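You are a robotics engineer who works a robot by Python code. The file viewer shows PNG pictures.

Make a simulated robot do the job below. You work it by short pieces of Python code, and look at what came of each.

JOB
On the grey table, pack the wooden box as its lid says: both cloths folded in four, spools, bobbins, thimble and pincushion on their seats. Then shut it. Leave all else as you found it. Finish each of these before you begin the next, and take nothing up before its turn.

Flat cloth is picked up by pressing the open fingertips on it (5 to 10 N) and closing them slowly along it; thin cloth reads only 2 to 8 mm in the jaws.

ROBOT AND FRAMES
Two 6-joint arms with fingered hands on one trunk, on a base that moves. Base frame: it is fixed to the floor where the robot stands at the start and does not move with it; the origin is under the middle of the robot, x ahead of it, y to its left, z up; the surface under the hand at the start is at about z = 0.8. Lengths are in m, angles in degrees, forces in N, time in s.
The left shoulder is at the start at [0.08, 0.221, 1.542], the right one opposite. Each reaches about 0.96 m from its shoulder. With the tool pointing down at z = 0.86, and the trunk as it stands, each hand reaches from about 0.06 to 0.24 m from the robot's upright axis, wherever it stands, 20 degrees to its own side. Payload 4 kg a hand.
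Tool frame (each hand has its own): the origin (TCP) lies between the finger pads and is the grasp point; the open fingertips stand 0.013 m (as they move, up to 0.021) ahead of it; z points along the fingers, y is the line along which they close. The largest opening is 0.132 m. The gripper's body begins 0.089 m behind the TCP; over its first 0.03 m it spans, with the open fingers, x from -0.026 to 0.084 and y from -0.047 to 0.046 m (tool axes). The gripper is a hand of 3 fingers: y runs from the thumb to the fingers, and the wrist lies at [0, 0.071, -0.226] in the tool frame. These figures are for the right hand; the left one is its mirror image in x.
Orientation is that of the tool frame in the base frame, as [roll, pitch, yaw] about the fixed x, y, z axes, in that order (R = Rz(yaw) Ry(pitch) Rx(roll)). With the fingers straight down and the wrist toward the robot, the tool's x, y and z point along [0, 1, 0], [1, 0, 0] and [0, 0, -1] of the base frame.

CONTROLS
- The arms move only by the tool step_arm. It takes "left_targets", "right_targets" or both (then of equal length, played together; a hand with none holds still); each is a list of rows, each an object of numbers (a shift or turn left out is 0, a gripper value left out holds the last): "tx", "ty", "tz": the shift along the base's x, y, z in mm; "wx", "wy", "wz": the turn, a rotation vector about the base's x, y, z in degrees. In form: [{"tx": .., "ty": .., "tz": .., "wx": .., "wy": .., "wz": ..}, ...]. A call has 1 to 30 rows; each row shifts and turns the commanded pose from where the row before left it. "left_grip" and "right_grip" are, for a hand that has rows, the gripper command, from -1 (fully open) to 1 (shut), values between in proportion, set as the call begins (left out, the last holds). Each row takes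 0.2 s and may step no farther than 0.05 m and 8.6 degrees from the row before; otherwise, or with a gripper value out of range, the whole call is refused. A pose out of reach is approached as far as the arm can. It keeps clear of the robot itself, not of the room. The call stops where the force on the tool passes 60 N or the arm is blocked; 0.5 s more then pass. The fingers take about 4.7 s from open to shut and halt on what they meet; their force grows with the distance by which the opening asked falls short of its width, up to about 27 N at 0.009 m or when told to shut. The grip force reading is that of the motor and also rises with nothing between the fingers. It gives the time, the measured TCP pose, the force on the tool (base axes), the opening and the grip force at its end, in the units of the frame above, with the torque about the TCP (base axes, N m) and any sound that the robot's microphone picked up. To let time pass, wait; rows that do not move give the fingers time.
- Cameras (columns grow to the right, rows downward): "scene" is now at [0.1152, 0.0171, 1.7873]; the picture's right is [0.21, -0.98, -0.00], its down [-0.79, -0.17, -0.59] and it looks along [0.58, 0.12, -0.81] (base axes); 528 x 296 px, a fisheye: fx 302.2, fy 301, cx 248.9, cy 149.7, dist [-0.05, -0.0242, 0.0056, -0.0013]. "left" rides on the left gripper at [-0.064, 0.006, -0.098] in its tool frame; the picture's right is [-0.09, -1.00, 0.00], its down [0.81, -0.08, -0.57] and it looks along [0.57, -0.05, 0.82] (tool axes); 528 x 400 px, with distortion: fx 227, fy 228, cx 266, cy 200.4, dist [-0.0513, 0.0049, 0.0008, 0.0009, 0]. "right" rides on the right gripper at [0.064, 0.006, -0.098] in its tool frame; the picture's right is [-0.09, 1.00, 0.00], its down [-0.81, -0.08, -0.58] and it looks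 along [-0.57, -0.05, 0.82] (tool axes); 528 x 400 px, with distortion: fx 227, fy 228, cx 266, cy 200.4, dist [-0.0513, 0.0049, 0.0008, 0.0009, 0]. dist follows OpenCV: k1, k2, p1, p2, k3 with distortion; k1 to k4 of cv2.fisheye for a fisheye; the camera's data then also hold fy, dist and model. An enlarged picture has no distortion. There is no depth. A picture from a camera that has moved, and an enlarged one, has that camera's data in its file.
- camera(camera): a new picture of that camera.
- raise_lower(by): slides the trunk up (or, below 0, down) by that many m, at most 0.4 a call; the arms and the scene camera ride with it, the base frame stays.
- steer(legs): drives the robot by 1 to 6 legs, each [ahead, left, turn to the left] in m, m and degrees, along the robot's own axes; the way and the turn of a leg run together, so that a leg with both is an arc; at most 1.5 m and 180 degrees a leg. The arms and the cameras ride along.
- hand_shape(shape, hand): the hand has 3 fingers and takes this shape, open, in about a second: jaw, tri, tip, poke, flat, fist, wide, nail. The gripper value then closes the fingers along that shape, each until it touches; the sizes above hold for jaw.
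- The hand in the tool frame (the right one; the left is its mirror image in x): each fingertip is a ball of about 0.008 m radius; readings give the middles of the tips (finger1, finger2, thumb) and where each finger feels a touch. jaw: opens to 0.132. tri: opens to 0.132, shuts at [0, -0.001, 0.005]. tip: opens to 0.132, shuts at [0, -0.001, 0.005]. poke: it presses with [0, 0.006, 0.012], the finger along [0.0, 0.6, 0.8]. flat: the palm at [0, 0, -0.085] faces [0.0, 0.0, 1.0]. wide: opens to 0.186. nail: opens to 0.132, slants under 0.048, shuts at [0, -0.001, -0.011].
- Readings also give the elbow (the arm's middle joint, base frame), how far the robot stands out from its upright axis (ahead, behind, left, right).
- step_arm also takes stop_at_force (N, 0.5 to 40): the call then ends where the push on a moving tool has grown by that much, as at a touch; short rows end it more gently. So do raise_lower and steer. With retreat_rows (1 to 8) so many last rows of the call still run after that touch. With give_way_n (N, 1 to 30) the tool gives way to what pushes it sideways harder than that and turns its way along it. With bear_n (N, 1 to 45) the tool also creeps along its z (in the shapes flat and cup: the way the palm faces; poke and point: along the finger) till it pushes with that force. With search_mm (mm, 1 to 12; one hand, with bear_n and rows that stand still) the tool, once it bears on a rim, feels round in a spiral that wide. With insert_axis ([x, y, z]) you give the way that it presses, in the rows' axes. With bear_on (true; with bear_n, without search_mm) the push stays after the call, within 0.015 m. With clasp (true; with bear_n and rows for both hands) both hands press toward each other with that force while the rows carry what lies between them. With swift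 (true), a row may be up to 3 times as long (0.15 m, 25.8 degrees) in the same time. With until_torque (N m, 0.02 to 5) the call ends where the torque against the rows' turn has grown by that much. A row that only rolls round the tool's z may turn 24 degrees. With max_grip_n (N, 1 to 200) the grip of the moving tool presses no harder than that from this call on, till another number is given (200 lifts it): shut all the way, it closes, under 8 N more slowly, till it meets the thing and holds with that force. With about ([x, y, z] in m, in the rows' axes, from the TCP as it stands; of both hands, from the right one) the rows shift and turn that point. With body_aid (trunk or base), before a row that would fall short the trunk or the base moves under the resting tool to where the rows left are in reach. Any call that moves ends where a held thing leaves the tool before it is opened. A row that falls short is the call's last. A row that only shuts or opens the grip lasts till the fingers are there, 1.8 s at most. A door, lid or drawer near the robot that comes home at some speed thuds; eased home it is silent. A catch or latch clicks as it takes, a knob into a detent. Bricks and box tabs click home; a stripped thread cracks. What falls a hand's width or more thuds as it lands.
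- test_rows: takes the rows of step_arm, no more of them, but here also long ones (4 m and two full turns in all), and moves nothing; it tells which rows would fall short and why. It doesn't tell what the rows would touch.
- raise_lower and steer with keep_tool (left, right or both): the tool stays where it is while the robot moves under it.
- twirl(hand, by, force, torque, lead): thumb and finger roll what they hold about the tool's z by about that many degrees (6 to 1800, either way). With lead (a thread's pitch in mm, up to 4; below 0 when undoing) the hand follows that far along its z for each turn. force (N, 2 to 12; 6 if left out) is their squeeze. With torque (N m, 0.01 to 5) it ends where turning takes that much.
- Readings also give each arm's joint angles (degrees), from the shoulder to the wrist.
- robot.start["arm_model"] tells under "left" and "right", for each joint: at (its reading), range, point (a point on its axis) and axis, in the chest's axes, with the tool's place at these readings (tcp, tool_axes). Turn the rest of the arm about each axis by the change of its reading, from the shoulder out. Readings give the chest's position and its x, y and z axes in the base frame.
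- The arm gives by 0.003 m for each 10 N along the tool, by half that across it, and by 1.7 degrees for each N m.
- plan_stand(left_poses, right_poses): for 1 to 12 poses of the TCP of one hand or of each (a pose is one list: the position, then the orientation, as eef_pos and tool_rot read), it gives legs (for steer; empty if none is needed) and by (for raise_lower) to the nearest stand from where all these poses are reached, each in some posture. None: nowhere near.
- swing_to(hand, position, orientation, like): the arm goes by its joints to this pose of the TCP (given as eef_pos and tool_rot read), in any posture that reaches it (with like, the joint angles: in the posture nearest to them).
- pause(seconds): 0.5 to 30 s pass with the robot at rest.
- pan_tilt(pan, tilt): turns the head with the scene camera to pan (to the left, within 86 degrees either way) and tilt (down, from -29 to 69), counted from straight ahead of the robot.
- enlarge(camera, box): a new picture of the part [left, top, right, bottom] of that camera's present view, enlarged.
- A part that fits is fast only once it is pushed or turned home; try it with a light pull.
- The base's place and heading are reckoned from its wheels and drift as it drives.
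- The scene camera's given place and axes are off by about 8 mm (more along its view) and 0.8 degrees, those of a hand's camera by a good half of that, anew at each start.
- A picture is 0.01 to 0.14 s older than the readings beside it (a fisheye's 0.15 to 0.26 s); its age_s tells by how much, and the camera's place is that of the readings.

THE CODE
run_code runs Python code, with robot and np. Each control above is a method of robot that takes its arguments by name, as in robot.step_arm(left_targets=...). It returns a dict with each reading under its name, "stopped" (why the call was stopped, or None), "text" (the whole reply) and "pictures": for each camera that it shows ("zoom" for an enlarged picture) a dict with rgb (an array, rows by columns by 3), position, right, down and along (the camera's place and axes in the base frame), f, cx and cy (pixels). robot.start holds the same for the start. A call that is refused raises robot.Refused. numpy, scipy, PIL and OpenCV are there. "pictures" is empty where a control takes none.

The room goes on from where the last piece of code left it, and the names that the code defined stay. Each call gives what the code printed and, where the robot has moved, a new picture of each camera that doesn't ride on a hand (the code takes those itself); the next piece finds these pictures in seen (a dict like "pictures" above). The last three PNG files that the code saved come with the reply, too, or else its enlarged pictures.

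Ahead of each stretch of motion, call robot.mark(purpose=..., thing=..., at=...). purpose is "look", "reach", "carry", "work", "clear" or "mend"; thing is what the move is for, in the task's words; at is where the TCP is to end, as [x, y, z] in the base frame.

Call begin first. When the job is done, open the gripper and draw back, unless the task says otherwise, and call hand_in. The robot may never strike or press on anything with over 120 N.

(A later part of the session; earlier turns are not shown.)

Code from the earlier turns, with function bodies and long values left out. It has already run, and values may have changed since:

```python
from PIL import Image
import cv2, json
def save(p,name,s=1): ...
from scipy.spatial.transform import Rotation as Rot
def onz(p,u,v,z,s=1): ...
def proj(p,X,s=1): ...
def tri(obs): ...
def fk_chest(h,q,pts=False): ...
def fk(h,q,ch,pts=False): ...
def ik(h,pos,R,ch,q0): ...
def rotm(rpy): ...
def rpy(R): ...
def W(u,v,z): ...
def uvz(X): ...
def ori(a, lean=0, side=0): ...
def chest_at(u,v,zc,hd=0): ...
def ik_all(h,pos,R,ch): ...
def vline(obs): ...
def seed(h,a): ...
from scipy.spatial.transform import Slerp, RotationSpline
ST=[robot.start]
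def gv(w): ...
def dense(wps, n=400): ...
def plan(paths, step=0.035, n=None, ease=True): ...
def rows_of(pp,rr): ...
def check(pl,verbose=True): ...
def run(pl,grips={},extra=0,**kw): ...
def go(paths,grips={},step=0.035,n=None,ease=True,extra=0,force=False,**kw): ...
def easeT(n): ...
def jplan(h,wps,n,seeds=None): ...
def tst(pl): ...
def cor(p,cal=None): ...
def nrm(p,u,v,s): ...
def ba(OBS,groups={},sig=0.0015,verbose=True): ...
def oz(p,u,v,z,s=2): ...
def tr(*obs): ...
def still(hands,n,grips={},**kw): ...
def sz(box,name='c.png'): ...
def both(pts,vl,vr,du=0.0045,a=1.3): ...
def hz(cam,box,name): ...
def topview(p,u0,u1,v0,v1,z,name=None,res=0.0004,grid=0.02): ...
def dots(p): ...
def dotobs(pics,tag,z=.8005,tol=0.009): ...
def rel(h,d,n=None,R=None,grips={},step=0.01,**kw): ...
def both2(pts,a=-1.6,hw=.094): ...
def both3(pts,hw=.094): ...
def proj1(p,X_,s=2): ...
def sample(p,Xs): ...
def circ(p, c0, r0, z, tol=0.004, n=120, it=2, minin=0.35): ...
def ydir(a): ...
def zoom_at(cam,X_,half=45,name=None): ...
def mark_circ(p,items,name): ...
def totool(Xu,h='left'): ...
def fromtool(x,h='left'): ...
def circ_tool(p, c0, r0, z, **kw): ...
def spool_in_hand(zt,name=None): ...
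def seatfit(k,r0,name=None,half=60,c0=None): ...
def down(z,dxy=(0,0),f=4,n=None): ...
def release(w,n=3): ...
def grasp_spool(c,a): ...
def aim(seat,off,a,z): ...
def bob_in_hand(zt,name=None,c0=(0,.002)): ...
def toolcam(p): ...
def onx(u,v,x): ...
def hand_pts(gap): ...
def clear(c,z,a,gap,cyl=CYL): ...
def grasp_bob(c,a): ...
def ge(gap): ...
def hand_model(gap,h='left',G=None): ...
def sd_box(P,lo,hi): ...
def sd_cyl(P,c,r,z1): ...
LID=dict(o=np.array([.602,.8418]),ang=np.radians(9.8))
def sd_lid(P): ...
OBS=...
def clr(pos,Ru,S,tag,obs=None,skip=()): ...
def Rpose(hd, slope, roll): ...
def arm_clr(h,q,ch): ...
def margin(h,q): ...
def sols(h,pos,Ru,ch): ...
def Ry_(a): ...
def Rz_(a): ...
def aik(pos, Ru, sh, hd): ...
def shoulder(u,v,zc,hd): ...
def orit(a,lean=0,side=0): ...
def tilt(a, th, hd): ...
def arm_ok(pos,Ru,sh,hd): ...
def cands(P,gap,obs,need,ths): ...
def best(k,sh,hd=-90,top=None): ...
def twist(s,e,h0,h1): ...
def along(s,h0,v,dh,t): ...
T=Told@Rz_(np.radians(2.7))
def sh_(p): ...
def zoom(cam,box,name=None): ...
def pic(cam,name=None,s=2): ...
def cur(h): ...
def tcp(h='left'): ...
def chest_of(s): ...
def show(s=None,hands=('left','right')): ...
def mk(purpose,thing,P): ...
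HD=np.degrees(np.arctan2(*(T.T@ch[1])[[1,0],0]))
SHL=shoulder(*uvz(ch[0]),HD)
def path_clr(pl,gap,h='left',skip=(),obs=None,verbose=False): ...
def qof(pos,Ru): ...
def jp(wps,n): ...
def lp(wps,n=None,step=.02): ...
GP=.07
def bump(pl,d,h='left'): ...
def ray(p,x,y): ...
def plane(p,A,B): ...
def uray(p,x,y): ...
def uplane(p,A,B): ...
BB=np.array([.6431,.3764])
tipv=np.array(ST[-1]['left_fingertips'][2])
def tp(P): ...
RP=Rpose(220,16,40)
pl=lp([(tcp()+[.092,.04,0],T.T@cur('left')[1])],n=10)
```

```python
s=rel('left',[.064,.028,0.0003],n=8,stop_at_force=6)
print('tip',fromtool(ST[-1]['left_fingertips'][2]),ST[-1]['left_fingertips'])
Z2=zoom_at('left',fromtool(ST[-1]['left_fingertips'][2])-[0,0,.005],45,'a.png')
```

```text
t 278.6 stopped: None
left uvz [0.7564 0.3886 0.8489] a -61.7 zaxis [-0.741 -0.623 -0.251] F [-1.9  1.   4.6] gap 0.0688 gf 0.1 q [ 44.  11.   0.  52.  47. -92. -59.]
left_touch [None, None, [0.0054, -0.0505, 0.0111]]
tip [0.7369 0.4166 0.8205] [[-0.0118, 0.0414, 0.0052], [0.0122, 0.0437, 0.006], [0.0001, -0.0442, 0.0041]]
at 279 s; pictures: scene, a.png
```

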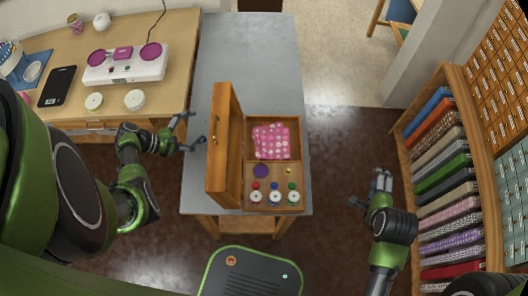

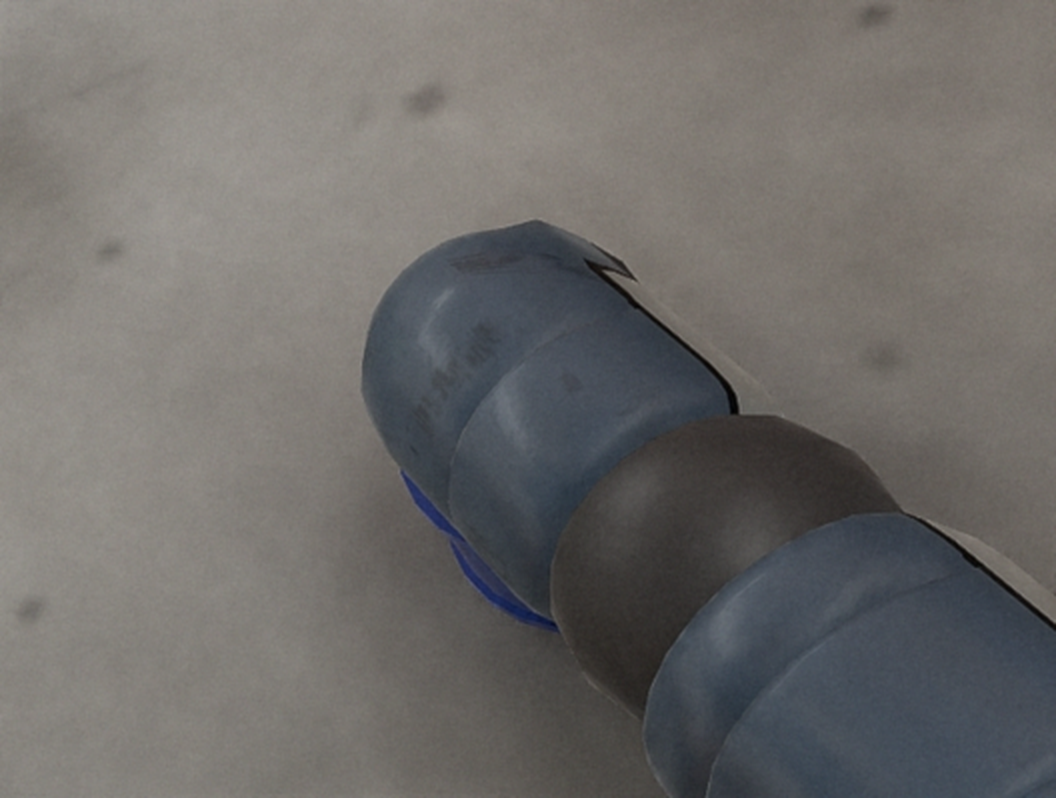

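```python
for a in (-180,-165,-150,-30,-15,0,15):
    print(a,arm_ok(np.array([.4996,.5889,.852]),orit(a),SHL,HD),clr(np.array([.4996,.5889,.852]),orit(a),*hand_model(.021),obs=('lid','spools')))
for a in (0,15,30,45): print(a,arm_ok(np.array([.737,.417,.815]),orit(a),SHL,HD),clr(np.array([.737,.417,.815]),orit(a),*hand_model(.032),obs=('lid','thimble','pin','t2')))
OBS['bob']=lambda P:sd_cyl(P,(.737,.417),.0105,.812)
p0=tcp(); R0=T.T@cur('left')[1]; A=20
Rm=Slerp([0,1],Rot.from_matrix([R0,orit(A)]))(.5).as_matrix()
pl=lp([(p0+[0,0,.012],R0),(np.array([.752,.405,.868]),Rm),(np.array([.738,.417,.842]),orit(A))],n=22); path_clr(pl,.06,verbose=True)
```

```text
-180 (np.float64(-3.589828814366868), np.float64(0.04983002311590314), array([ -37.5615,    6.1414,    0.    ,   80.5989,  -25.5167, -118.5898,  -42.0018])) (0.0085, 'spools', 'f2')
-165 (np.float64(-7.977983154809422), np.float64(0.04752309936381681), array([ -35.3862,    7.6221,    0.    ,   78.7515,  -17.5813, -122.978 ,  -27.9775])) (0.012, 'spools', 'th2')
-150 (np.float64(-10.595221343142796), np.float64(0.0435782582876857), array([ -33.0324,    8.5004,    0.    ,   77.6358,   -8.3341, -125.5952,  -13.0137])) (0.0069, 'spools', 'th2')
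-30 (np.float64(30.274396372954826), np.float64(0.01394198919059425), array([-19.8433,  -4.7081,   0.    ,  92.8529,  39.9342, -84.7256,  93.7236])) (0.0061, 'spools', 'th2')
-15 (np.float64(40.24179392853145), np.float64(0.012565689507618827), array([-20.6045,  -7.4323,   0.    ,  95.5737,  38.1614, -74.7582, 106.1406])) (0.011, 'spools', 'th2')
0 (np.float64(49.137370097838016), np.float64(0.012477062588747055), array([-22.2599,  -9.8439,   0.    ,  97.8626,  33.6904, -64.837 , 120.416 ])) (0.0096, 'spools', 'f2')
15 (np.float64(34.17387228728245), np.float64(0.014859131369186138), array([-24.7837, -11.7283,   0.    ,  99.5731,  25.5848, -55.9489, 137.8261])) (0.0049, 'spools', 'f2')
0 (np.float64(28.969757122255245), np.float64(0.07522929265113848), array([ 21.9071,   7.7457,   0.    ,  72.2709,  39.9103, -86.0302,  79.5052])) (0.0195, 'lid', 'palm')
15 (np.float64(38.06637161679399), np.float64(0.07189982373720394), array([ 21.8139,   4.6857,   0.    ,  76.0678,  40.6074, -76.9336,  91.4612])) (0.017, 'lid', 'palm')
30 (np.float64(47.719221346943414), np.float64(0.06653006805776937), array([ 21.0022,   1.8455,   0.    ,  79.4269,  39.0276, -67.2808, 104.4072])) (0.0169, 'lid', 'palm')
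45 (np.float64(52.583368769292136), np.float64(0.056327792693989284), array([ 19.4405,  -0.5818,   0.    ,  82.1718,  34.4592, -57.6706, 119.4166])) (0.0192, 'lid', 'palm')
0 [0.756 0.389 0.849] (0.0029, 'bob', 'th') (0.11, 'lid') [ 44.  12.   0.  50.  47. -91. -59.] 0.0
1 [0.756 0.389 0.859] (0.0126, 'bob', 'th') (0.109, 'lid') [ 44.  11.   0.  54.  47. -93. -58.] 0.0
2 [0.756 0.389 0.862] (0.0164, 'bob', 'th') (0.107, 'lid') [ 44.   9.   0.  56.  47. -94. -55.] 0.0
3 [0.756 0.389 0.863] (0.019, 'bob', 'th') (0.104, 'lid') [ 43.   8.   0.  60.  48. -94. -49.] 0.0
4 [0.756 0.39  0.864] (0.0221, 'bob', 'th') (0.1, 'lid') [ 43.   5.   0.  64.  49. -94. -42.] 0.0
5 [0.756 0.391 0.865] (0.0255, 'bob', 'th') (0.097, 'lid') [ 42.   3.   0.  68.  50. -94. -33.] 0.0
6 [0.755 0.393 0.866] (0.0288, 'bob', 'th') (0.094, 'lid') [ 41.   1.   0.  73.  51. -93. -24.] 0.0
7 [0.755 0.396 0.867] (0.0318, 'bob', 'th') (0.092, 'lid') [ 40.  -1.   0.  77.  51. -92. -15.] 0.0
8 [0.754 0.398 0.868] (0.0345, 'bob', 'th') (0.09, 'lid') [ 39.  -3.   0.  80.  51. -91.  -5.] 0.0
9 [0.754 0.401 0.868] (0.037, 'bob', 'th') (0.089, 'lid') [ 37.  -5.   0.  83.  51. -90.   4.] 0.0
10 [0.753 0.403 0.868] (0.0393, 'bob', 'th') (0.088, 'lid') [ 36.  -6.   0.  86.  51. -88.  13.] 0.0
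11 [0.752 0.405 0.868] (0.0412, 'lid', 'th2') (0.087, 'lid') [ 34.  -6.   0.  88.  51. -87.  23.] 0.0
12 [0.751 0.406 0.868] (0.0352, 'lid', 'th2') (0.085, 'lid') [ 32.  -6.   0.  90.  50. -85.  32.] 0.0
13 [0.75  0.408 0.867] (0.0298, 'lid', 'th2') (0.082, 'lid') [ 30.  -6.   0.  91.  49. -84.  41.] 0.0
14 [0.749 0.409 0.865] (0.0251, 'lid', 'th2') (0.079, 'lid') [ 29.  -6.   0.  91.  48. -82.  51.] 0.0
15 [0.747 0.411 0.862] (0.0212, 'lid', 'th2') (0.075, 'lid') [ 27.  -5.   0.  91.  46. -81.  59.] 0.0
16 [0.746 0.412 0.859] (0.0182, 'lid', 'th2') (0.071, 'lid') [ 26.  -4.   0.  91.  45. -80.  68.] 0.0
17 [0.744 0.414 0.855] (0.016, 'lid', 'th2') (0.067, 'lid') [ 24.  -2.   0.  89.  43. -79.  77.] 0.0
18 [0.742 0.415 0.851] (0.0148, 'lid', 'th2') (0.064, 'lid') [ 23.  -1.   0.  88.  42. -79.  84.] 0.0
19 [0.74  0.416 0.848] (0.0144, 'lid', 'th2') (0.061, 'lid') [ 23.   1.   0.  86.  41. -78.  90.] 0.0
20 [0.739 0.416 0.845] (0.0137, 'lid', 'palm') (0.06, 'lid') [ 22.   2.   0.  85.  40. -78.  94.] 0.0
21 [0.738 0.417 0.843] (0.0133, 'lid', 'palm') (0.059, 'lid') [ 22.   2.   0.  84.  40. -78.  97.] 0.0
22 [0.738 0.417 0.842] (0.0131, 'lid', 'palm') (0.059, 'lid') [ 22.   3.   0.  83.  39. -78.  99.] 0.0
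hand ((0.0029, 'bob', 'th'), 0) arm ((0.059, 'lid'), 21) max step 0.010 7.2
at 279 s; pictures: none, as the robot has not moved
```

```python
mk('reach','blue bobbin',(.738,.417,.842))
s=run(pl,{'left':gv(.032)})
Z1=zoom_at('left',(.737,.417,.808),50,'a.png'); f=None
for du in (0,-.004,.004):
    for dv in (0,-.004,.004):
        g=circ(Z1,(.737+du,.417+dv),.0102,.8115,tol=.003,it=3)
        if g and (f is None or g[2]>f[2]): f=g
print(f); print('hole',circ(Z1,f[0],.00325,.8115,tol=.0012,it=2),'bottom',circ(Z1,f[0],.0102,.8005,tol=.0012,it=2,minin=.12))
L2=pic('left','l.png')
```

```text
t 283.4 stopped: None
left uvz [0.7383 0.417  0.8414] a 19.7 zaxis [-0.001 -0.002 -1.   ] F [-0.7  0.8 -0.5] gap 0.0323 gf 0.1 q [ 22.   2.   0.  84.  40. -78.  98.]
(array([0.7342, 0.4162]), np.float64(0.010213187544554374), np.float64(1.0))
hole (array([0.7342, 0.4162]), np.float64(0.0032093820102003594), np.float64(1.0)) bottom (array([0.7348, 0.4154]), np.float64(0.009402280570978814), np.float64(0.6333333333333333))
at 283 s; pictures: scene, a.png, l.png
```

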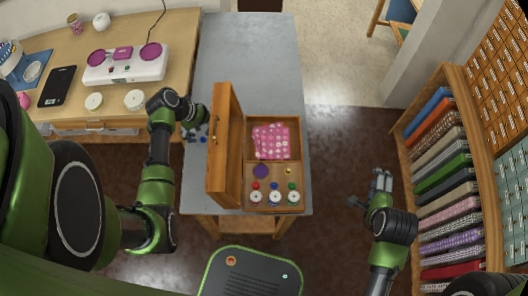

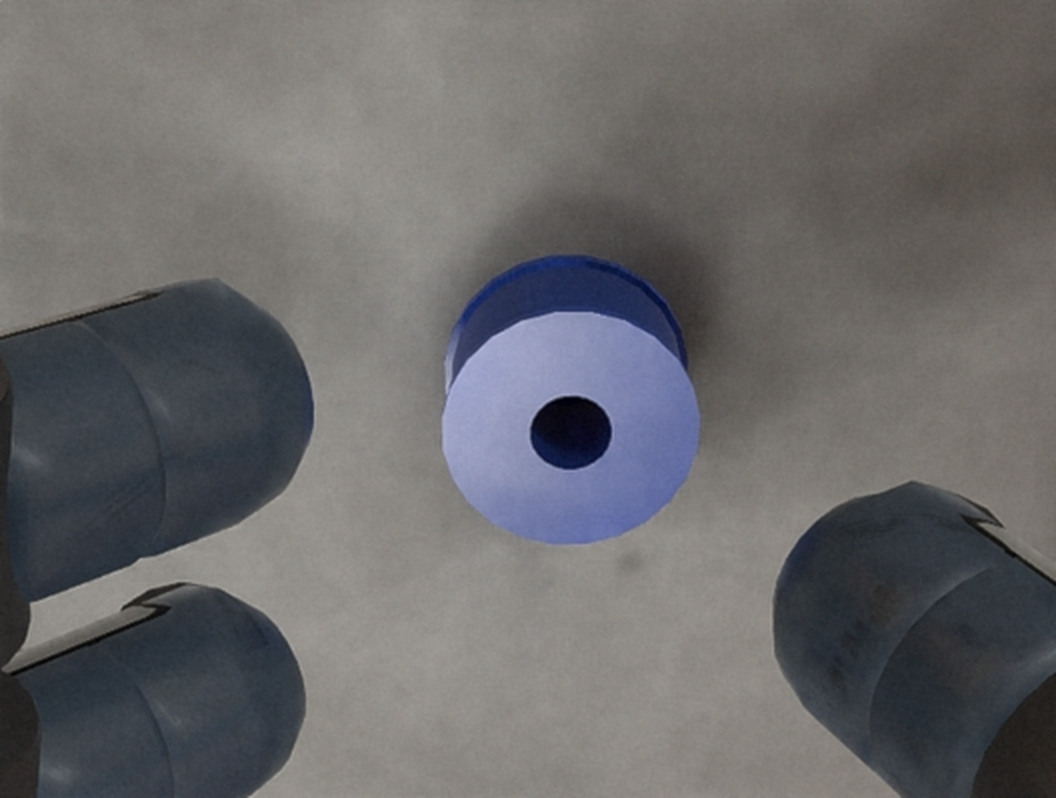

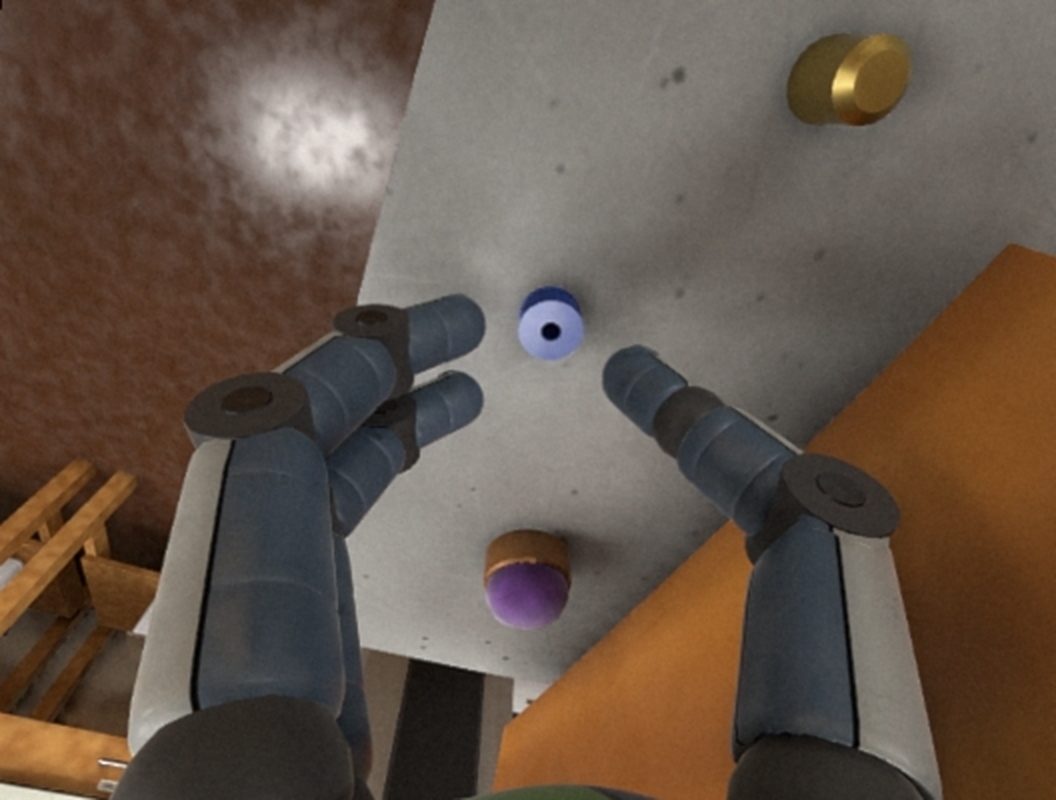

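```python
Zt2=zoom_at('left',(.70,.328,.812),34,'b.png'); Zp2=zoom_at('left',(.688,.534,.815),34,'c.png')
mk('reach','blue bobbin',(f[0][0],f[0][1],.815))
g=np.array([f[0][0],f[0][1],0])-0.001*(T.T@cur('left')[1])[:,1]; p0=tcp()
down(.8152,(g[0]-p0[0],g[1]-p0[1]),f=3)
still(('left',),5,{'left':1},max_grip_n=7)
zt=tcp()[2]-.8115; print(zt); ft,fh,fb=bob_in_hand(zt,'a.png')
```

```text
t 285.3 stopped: None
left uvz [0.733  0.4162 0.8152] a 19.7 zaxis [-0.001 -0.002 -1.   ] F [-1.   1.  -0.5] gap 0.0323 gf 0.1 q [ 21.   3.   0.  79.  40. -74.  96.]
t 287.5 stopped: None
left uvz [0.7337 0.4165 0.8149] a 19.7 zaxis [-0.001 -0.002 -1.   ] F [-0.7  1.3 -0.1] gap 0.0115 gf 7.2 q [ 21.   3.   0.  79.  40. -74.  96.]
left_touch [[-0.0081, 0.0107, 0.0039], [0.006, 0.0094, 0.0051], [-0.0004, -0.0069, 0.0035]]
0.0033999999999999586
top (array([-0.0007,  0.0022]), np.float64(0.010317476927285575), np.float64(0.6666666666666666)) 
hole (array([-0.0008,  0.0023]), np.float64(0.003263059277701457), np.float64(1.0)) 
bottom (array([-0.0004,  0.0017]), np.float64(0.010111389194172423), np.float64(0.425))
at 288 s; pictures: scene, b.png, c.png, a.png
```

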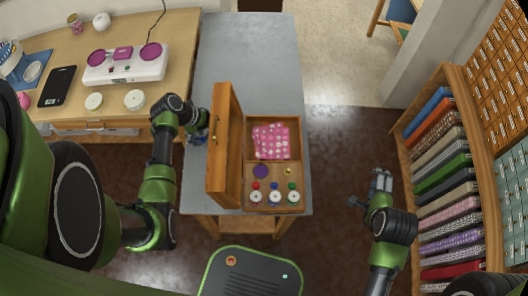

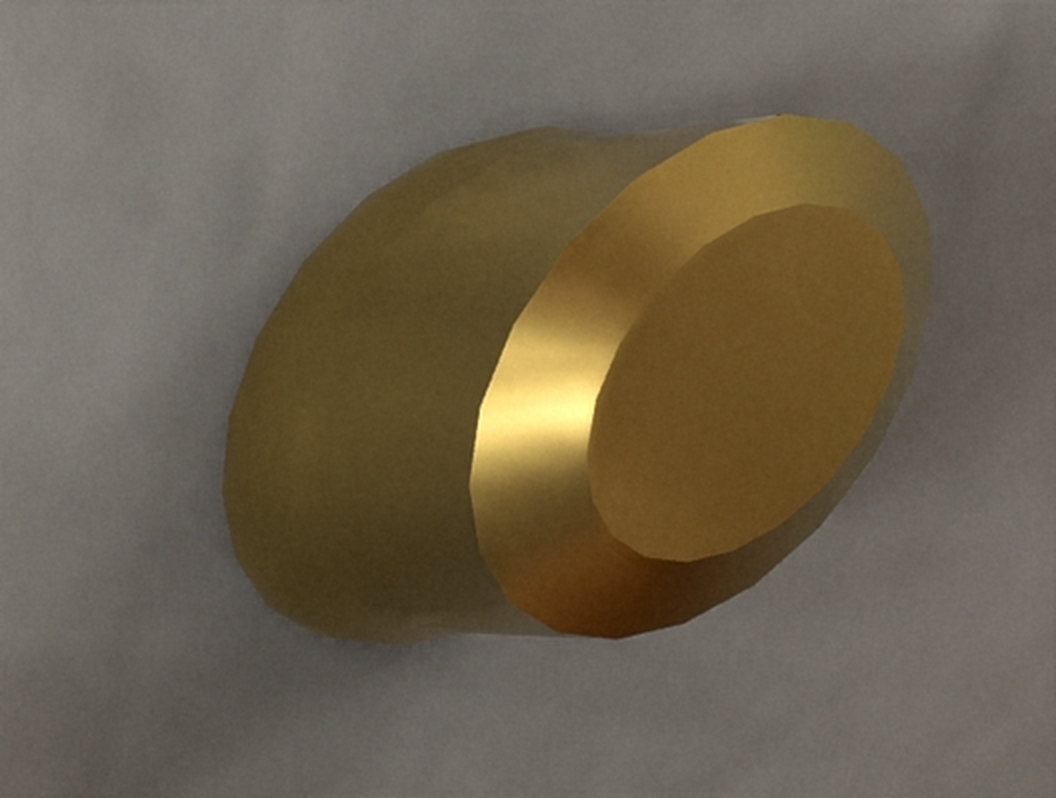

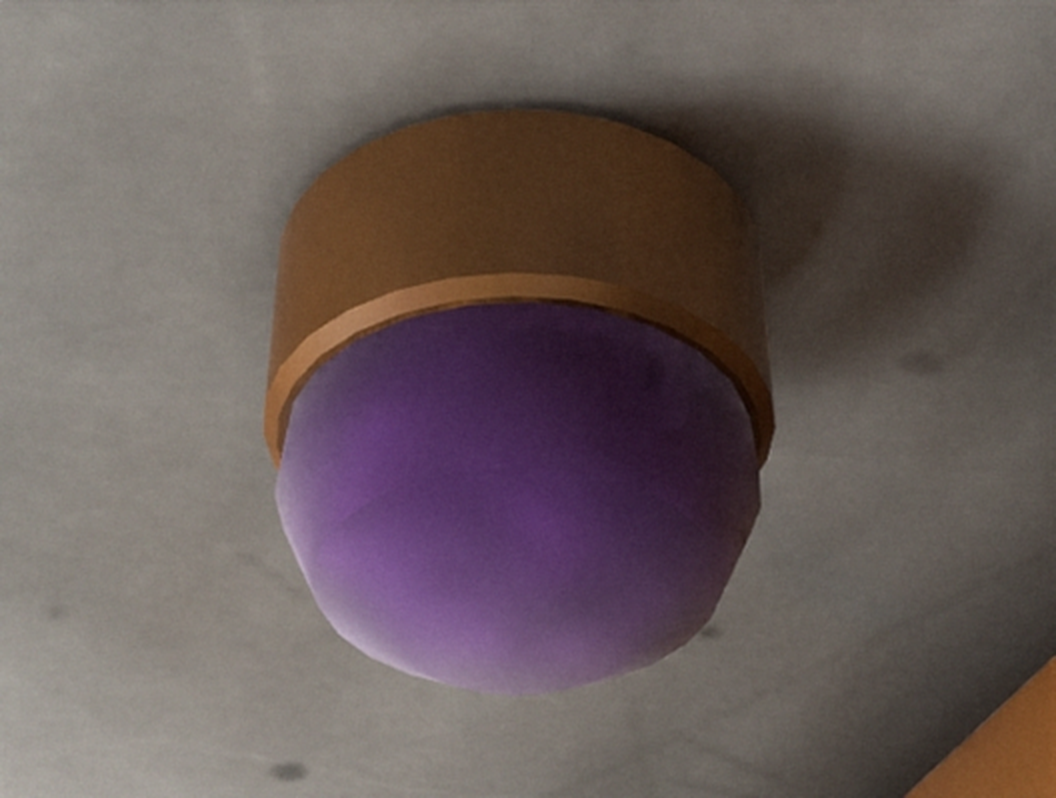

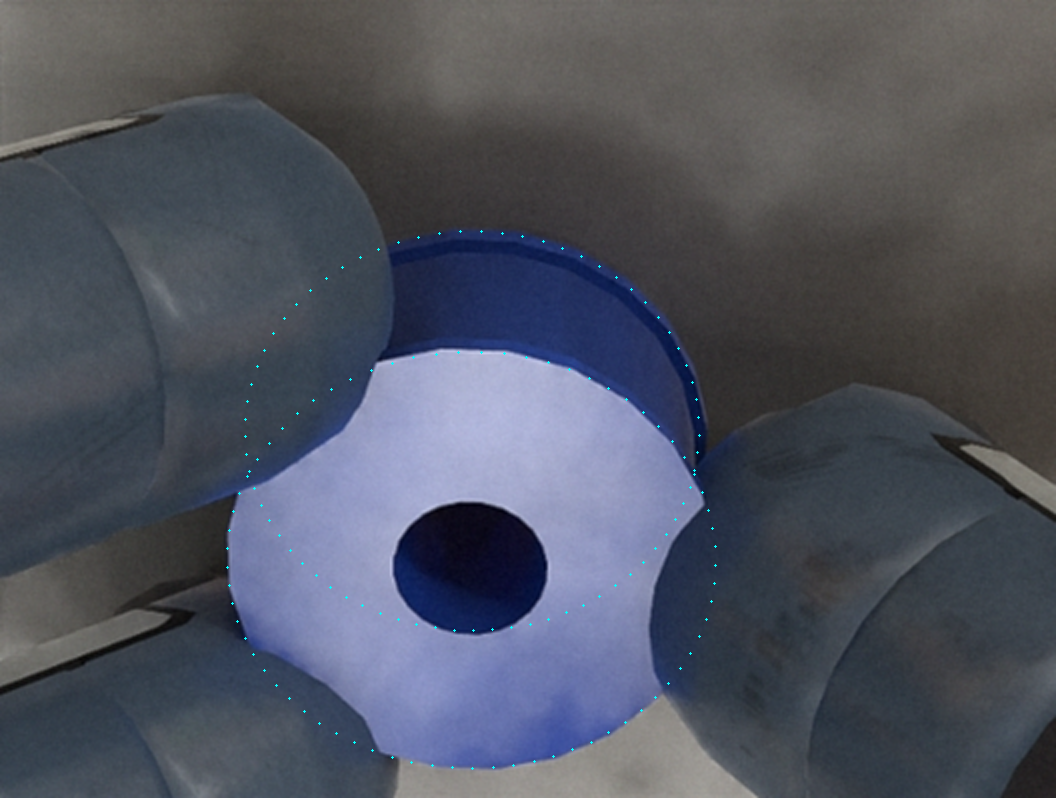

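```python
Za=sz([100,80,240,260],None)
ch=chest_of(ST[-1]); q=np.array(ST[-1]['left_joint angles']); pts=[uvz(x) for x in fk('left',q,ch,True)[2]]
im=cv2.resize(np.ascontiguousarray(Za['rgb']).astype(np.uint8),None,fx=2,fy=2,interpolation=cv2.INTER_CUBIC); cp=uvz(cor(Za)['position'])
for P_,r in [(pts[5],.06),(pts[5]*.7+pts[4]*.3,.05),(pts[5]*.4+pts[4]*.6,.05),(pts[4],.055),(pts[3],.075),(pts[6],.04)]:
    uv=proj1(Za,P_); rr_=r/((W(*P_)-cor(Za)['position'])@cor(Za)['along'])*Za['f']*2
    cv2.circle(im,(int(uv[0]),int(uv[1])),int(rr_),(0,255,255),1)
Image.fromarray(im).save('a.png')
OBS.pop('bob')
seat=np.array([.4994,.5881]); A=-15; tgt=uvz(aim(seat,fh[0],A,.868)[0]); p0=tcp()
wps=[(p0+[.008,0,.05],orit(20)),(np.array([.765,.50,.98]),orit(15)),(np.array([.72,.58,1.075]),orit(5)),(np.array([.62,.605,1.085]),orit(-5)),(np.array([.525,.595,1.02]),orit(-12)),(np.array([tgt[0],tgt[1],.92]),orit(A)),(tgt,orit(A))]
pl=lp(wps,n=28); path_clr(pl,.014,verbose=True,skip=[('table','th'),('table','f')])
```

```text
0 [0.734 0.416 0.815] (0.0136, 'lid', 'palm') (0.053, 'lid') [ 21.   4.   0.  77.  40. -74.  96.] 0.0
1 [0.735 0.416 0.821] (0.0135, 'lid', 'palm') (0.054, 'lid') [ 21.   3.   0.  79.  40. -75.  96.] 0.0
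2 [0.736 0.416 0.832] (0.0132, 'lid', 'palm') (0.057, 'lid') [ 22.   3.   0.  81.  40. -76.  97.] 0.0
3 [0.739 0.416 0.847] (0.013, 'lid', 'palm') (0.06, 'lid') [ 22.   3.   0.  84.  39. -78.  99.] 0.0
4 [0.742 0.416 0.865] (0.0128, 'lid', 'palm') (0.064, 'lid') [ 22.   2.   0.  87.  39. -81. 101.] 0.0
5 [0.746 0.421 0.885] (0.0136, 'lid', 'palm') (0.069, 'lid') [ 23.   2.   0.  92.  39. -85. 102.] 0.0
6 [0.752 0.434 0.909] (0.0191, 'lid', 'palm') (0.076, 'lid') [ 24.  -0.   0.  98.  39. -89. 103.] 0.0
7 [0.758 0.455 0.933] (0.0272, 'lid', 'th3') (0.085, 'lid') [ 26.  -3.   0. 105.  40. -94. 104.] 0.0
8 [0.763 0.479 0.957] (0.0281, 'lid', 'th3') (0.095, 'lid') [ 27.  -6.   0. 111.  40. -99. 104.] 0.0
9 [0.765 0.5   0.981] (0.0278, 'lid', 'th2') (0.105, 'lid') [  28.   -8.    0.  118.   41. -103.  105.] 0.0
10 [0.761 0.521 1.007] (0.0341, 'lid', 'th2') (0.115, 'lid') [  28.   -9.    0.  124.   42. -108.  107.] 0.0
11 [0.752 0.542 1.035] (0.0328, 'lid', 'th2') (0.125, 'lid') [  27.  -11.    0.  130.   44. -112.  109.] 0.0
12 [0.739 0.562 1.059] (0.0362, 'lid', 'th2') (0.134, 'lid') [  25.  -12.    0.  135.   45. -115.  112.] 2.7
13 [0.724 0.577 1.073] (0.0425, 'lid', 'th') (0.143, 'lid') [  22.  -14.    0.  139.   45. -115.  114.] 8.1
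14 [0.703 0.588 1.079] (0.0456, 'lid', 'th') (0.145, 'lid') [  17.  -15.    0.  141.   45. -115.  116.] 6.4
15 [0.671 0.598 1.082] (0.0439, 'lid', 'th') (0.143, 'lid') [  10.  -14.    0.  142.   45. -115.  120.] 0.0
16 [0.637 0.604 1.085] (0.0444, 'lid', 'f') (0.138, 'lid') [   2.  -14.    0.  142.   43. -112.  124.] 0.0
17 [0.607 0.605 1.083] (0.0419, 'lid', 'f') (0.129, 'lid') [  -4.  -12.    0.  140.   41. -110.  126.] 0.0
18 [0.577 0.602 1.071] (0.0454, 'lid', 'f') (0.117, 'lid') [ -10.  -10.    0.  136.   39. -106.  127.] 0.0
19 [0.55  0.599 1.05 ] (0.0543, 'lid', 'f') (0.105, 'lid') [ -15.   -9.    0.  131.   38. -102.  126.] 0.0
20 [0.529 0.596 1.026] (0.0624, 'lid', 'f2') (0.095, 'lid') [-17.  -8.   0. 126.  37. -98. 124.] 0.0
21 [0.516 0.593 1.002] (0.0651, 'lid', 'f2') (0.087, 'lid') [-19.  -8.   0. 122.  37. -94. 122.] 0.0
22 [0.506 0.591 0.972] (0.0702, 'lid', 'f2') (0.076, 'lid') [-20.  -8.   0. 116.  36. -90. 119.] 0.0
23 [0.499 0.59  0.943] (0.0562, 'spools', 'f') (0.06, 'lid') [-21.  -8.   0. 111.  36. -86. 116.] 0.0
24 [0.497 0.589 0.918] (0.0344, 'spools', 'f') (0.045, 'lid') [-21.  -8.   0. 107.  37. -83. 113.] 0.0
25 [0.497 0.589 0.899] (0.02, 'spools', 'f') (0.033, 'lid') [-21.  -8.   0. 104.  37. -81. 112.] 0.0
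26 [0.497 0.589 0.884] (0.0142, 'spools', 'f') (0.025, 'lid') [-21.  -8.   0. 101.  37. -79. 110.] 0.0
27 [0.497 0.589 0.874] (0.0141, 'spools', 'f') (0.017, 'lid') [-21.  -8.   0. 100.  38. -77. 109.] 0.0
28 [0.497 0.589 0.868] (0.0141, 'spools', 'f') (0.013, 'lid') [-21.  -8.   0.  99.  38. -77. 108.] 0.0
hand ((0.0128, 'lid', 'palm'), 4) arm ((0.013, 'lid'), 28) max step 0.036 3.0
at 288 s; pictures: a.png
```

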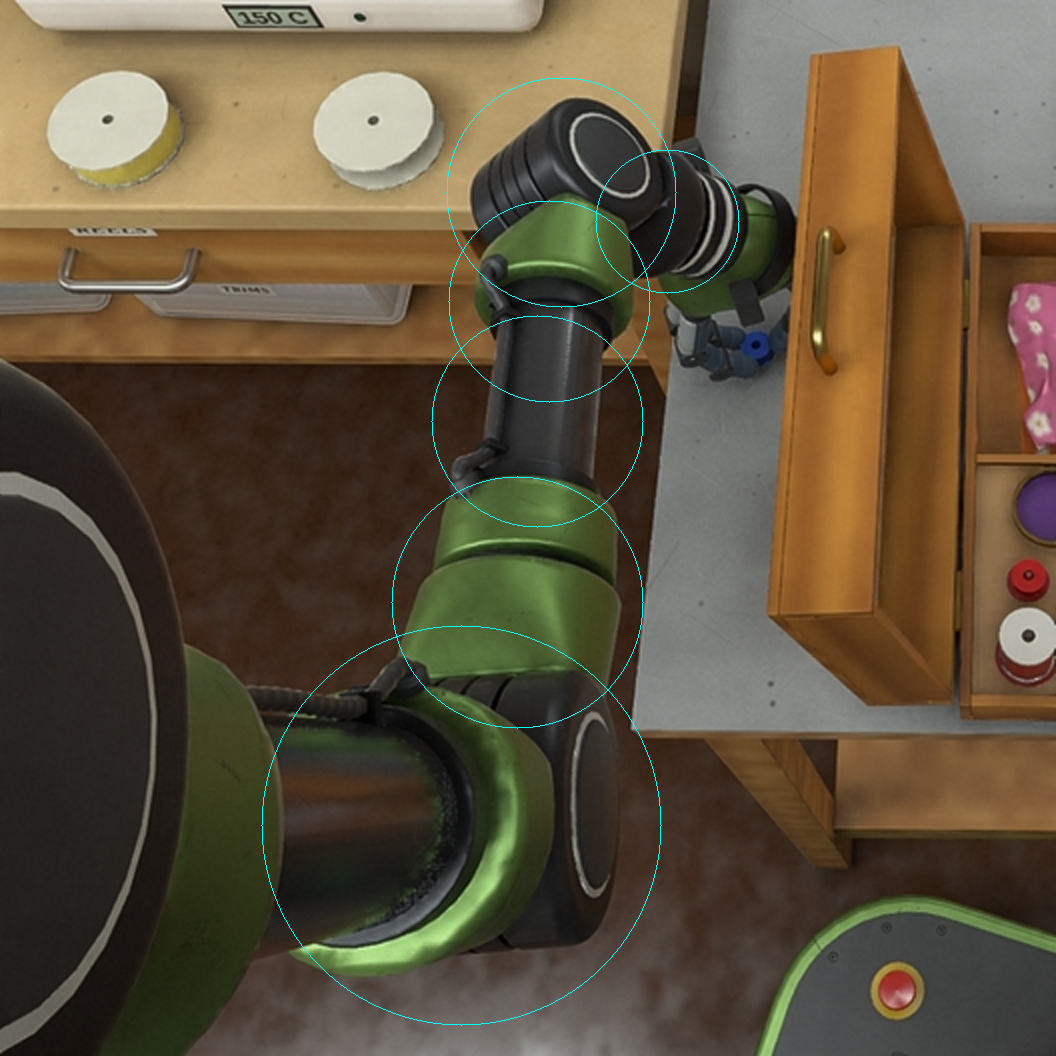

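```python
wps=[(p0+[.008,0,.05],orit(20)),(np.array([.76,.49,.975]),orit(22)),(np.array([.715,.565,1.06]),orit(22)),(np.array([.62,.59,1.07]),orit(12)),(np.array([.53,.592,1.015]),orit(-5)),(np.array([tgt[0],tgt[1],.92]),orit(A)),(tgt,orit(A))]
pl=lp(wps,n=28); path_clr(pl,.014,skip=[('table','th'),('table','f')])
if check(pl) and tst(pl):
    mk('carry','blue bobbin',(tgt[0],tgt[1],.852)); run(pl)
    ft,fh,fb=bob_in_hand(zt,'a.png')
    Zp=zoom_at('left',(seat[0],seat[1],.8358),50,'b.png'); fs=circ(Zp,seat,.0129,.8358,tol=.003,it=3,minin=.25); print('seat',fs)
    print('hole bottom',fromtool((*fh[0],zt+.0112)))
    L3=pic('left','l.png')
```

```text
hand ((0.0129, 'lid', 'palm'), 4) arm ((0.013, 'lid'), 28) max step 0.034 4.7
left n 28 max err 0.0 qmin [ -21.  -17.    0.   77.   34. -104.   96.] qmax [ 27.   4.   0. 141.  40. -74. 135.]
every row is in reach
t 293.6 stopped: None
left uvz [0.4965 0.5899 0.8678] a -15.0 zaxis [ 0.004  0.001 -1.   ] F [-0.3  1.6 -0.4] gap 0.0115 gf 6.8 q [-22.  -8.   0.  99.  37. -76. 109.]
left_touch [[-0.0076, 0.0101, 0.0045], [0.0062, 0.0101, 0.0048], [-0.0002, -0.007, 0.0044]]
top (array([-0.0011,  0.002 ]), np.float64(0.010262080511607024), np.float64(0.5916666666666667)) 
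hole (array([-0.0011,  0.002 ]), np.float64(0.0032550403074872044), np.float64(1.0)) 
bottom (array([-0.0009,  0.0018]), np.float64(0.010243831093154708), np.float64(0.5083333333333333))
seat (array([0.5002, 0.5863]), np.float64(0.013225528385263476), np.float64(0.65))
hole bottom [0.4982 0.5884 0.8532]
at 294 s; pictures: scene, a.png, b.png, l.png
```

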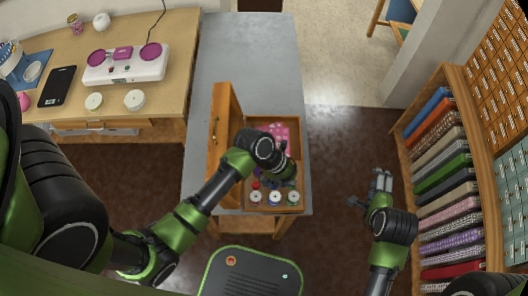

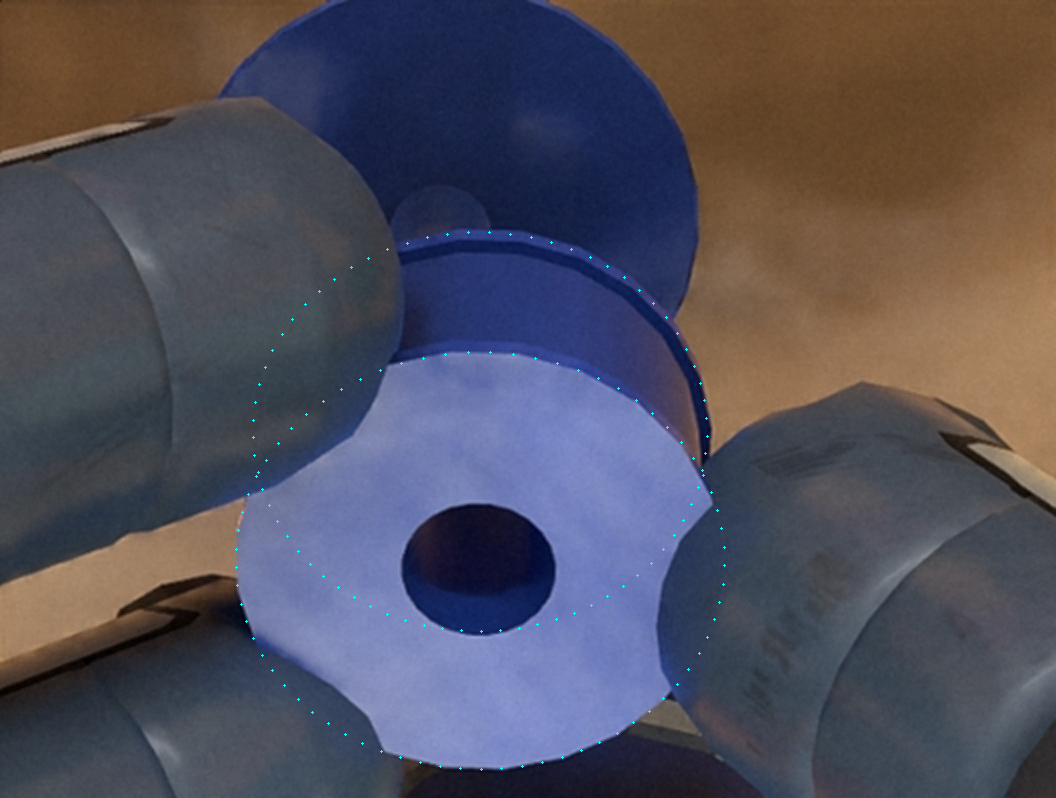

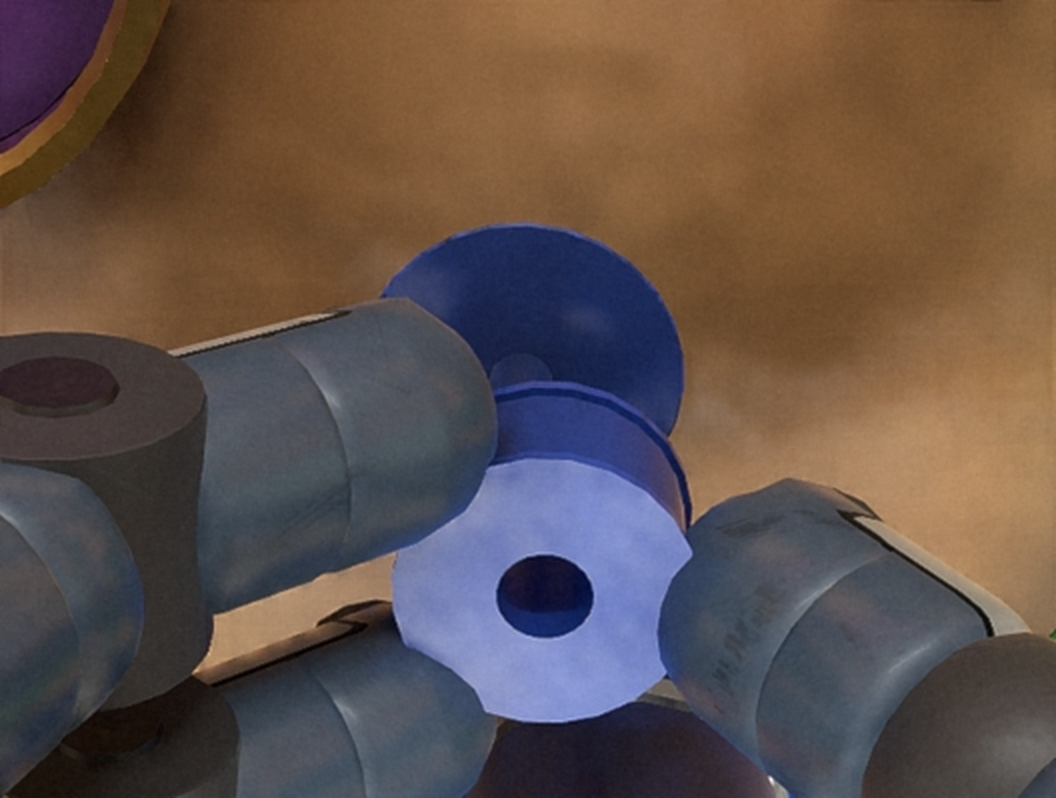

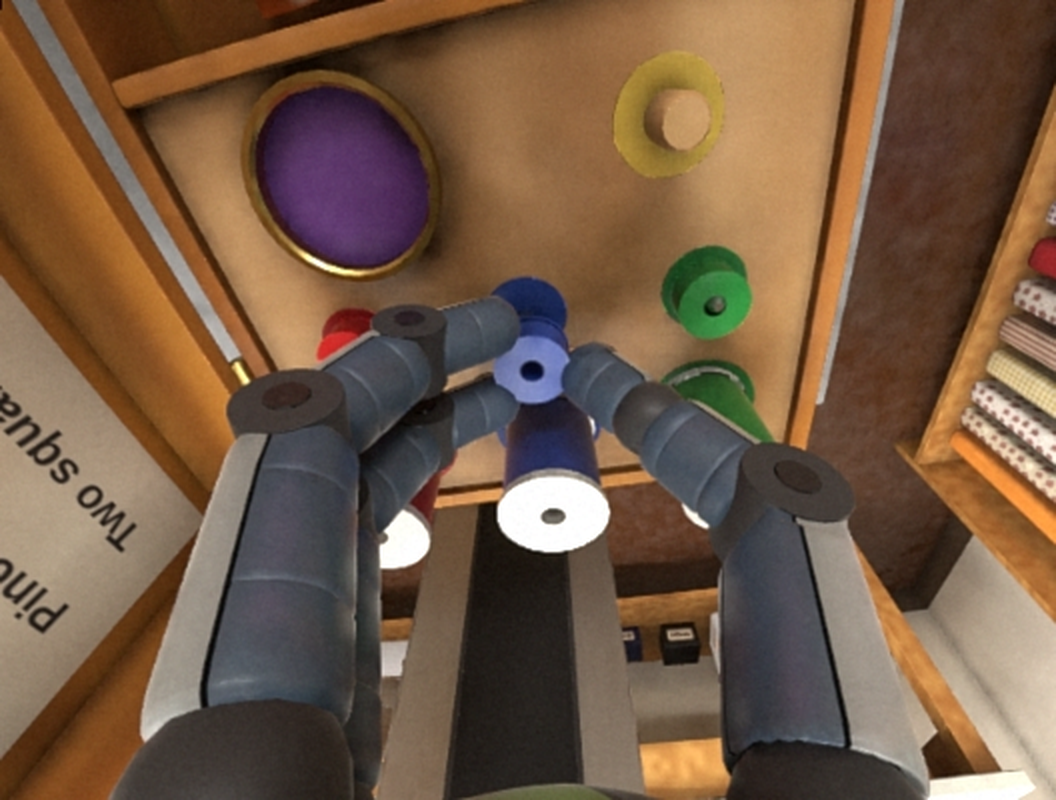

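```python
Zq=hz('left',[228,128,312,192],'a.png')
for z in (.8358,.837,.838):
    print(z,'disc',circ(Zq,(.5002,.5863),.013,z,tol=.002,it=3,minin=.25),'peg',circ(Zq,(.5002,.5863),.0026,z,tol=.001,it=2,minin=.2))
Zth=zoom_at('left',(.4545,.5414,.84),42,'b.png'); Zr=zoom_at('left',(.5414,.5444,.84),62,'c.png')
print('th disc',circ(Zth,(.4545,.540),.0139,.8358,tol=.003,it=3),'top',circ(Zth,(.4545,.540),.0058,.851,tol=.002,it=3))
Zg=zoom_at('left',(.445,.588,.845),36); print('green',circ(Zg,(.445,.587),.0103,.8472,tol=.003,it=3))
Zg=zoom_at('left',(.4994,.633,.877),36); print('blue spool',circ(Zg,(.4994,.633),.0165,.877,tol=.003,it=3))
print('ring',circ(Zr,(.5414,.5444),.0255,.845,tol=.002,it=3),circ(Zr,(.5414,.5444),.0225,.8358,tol=.002,it=3))
```

```text
0.8358 disc (array([0.4998, 0.5859]), np.float64(0.012824674399711081), np.float64(0.6)) peg (array([0.5002, 0.5854]), np.float64(0.002054480939904132), np.float64(0.6416666666666667))
0.837 disc (array([0.4997, 0.5853]), np.float64(0.01270968965306831), np.float64(0.6166666666666667)) peg (array([0.4995, 0.5848]), np.float64(0.00202167872714316), np.float64(0.6166666666666667))
0.838 disc (array([0.4995, 0.5848]), np.float64(0.012550979093741296), np.float64(0.6333333333333333)) peg (array([0.4995, 0.5882]), np.float64(0.00282492742267113), np.float64(0.5916666666666667))
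th disc (array([0.455 , 0.5391]), np.float64(0.013790304403115562), np.float64(1.0)) top (array([0.4549, 0.5391]), np.float64(0.005172315474440899), np.float64(0.7666666666666667))
green (array([0.4455, 0.5866]), np.float64(0.010283940815275927), np.float64(0.8833333333333333))
blue spool (array([0.4995, 0.6313]), np.float64(0.016475139705104648), np.float64(0.9833333333333333))
ring None None
at 294 s; pictures: a.png, b.png, c.png
```

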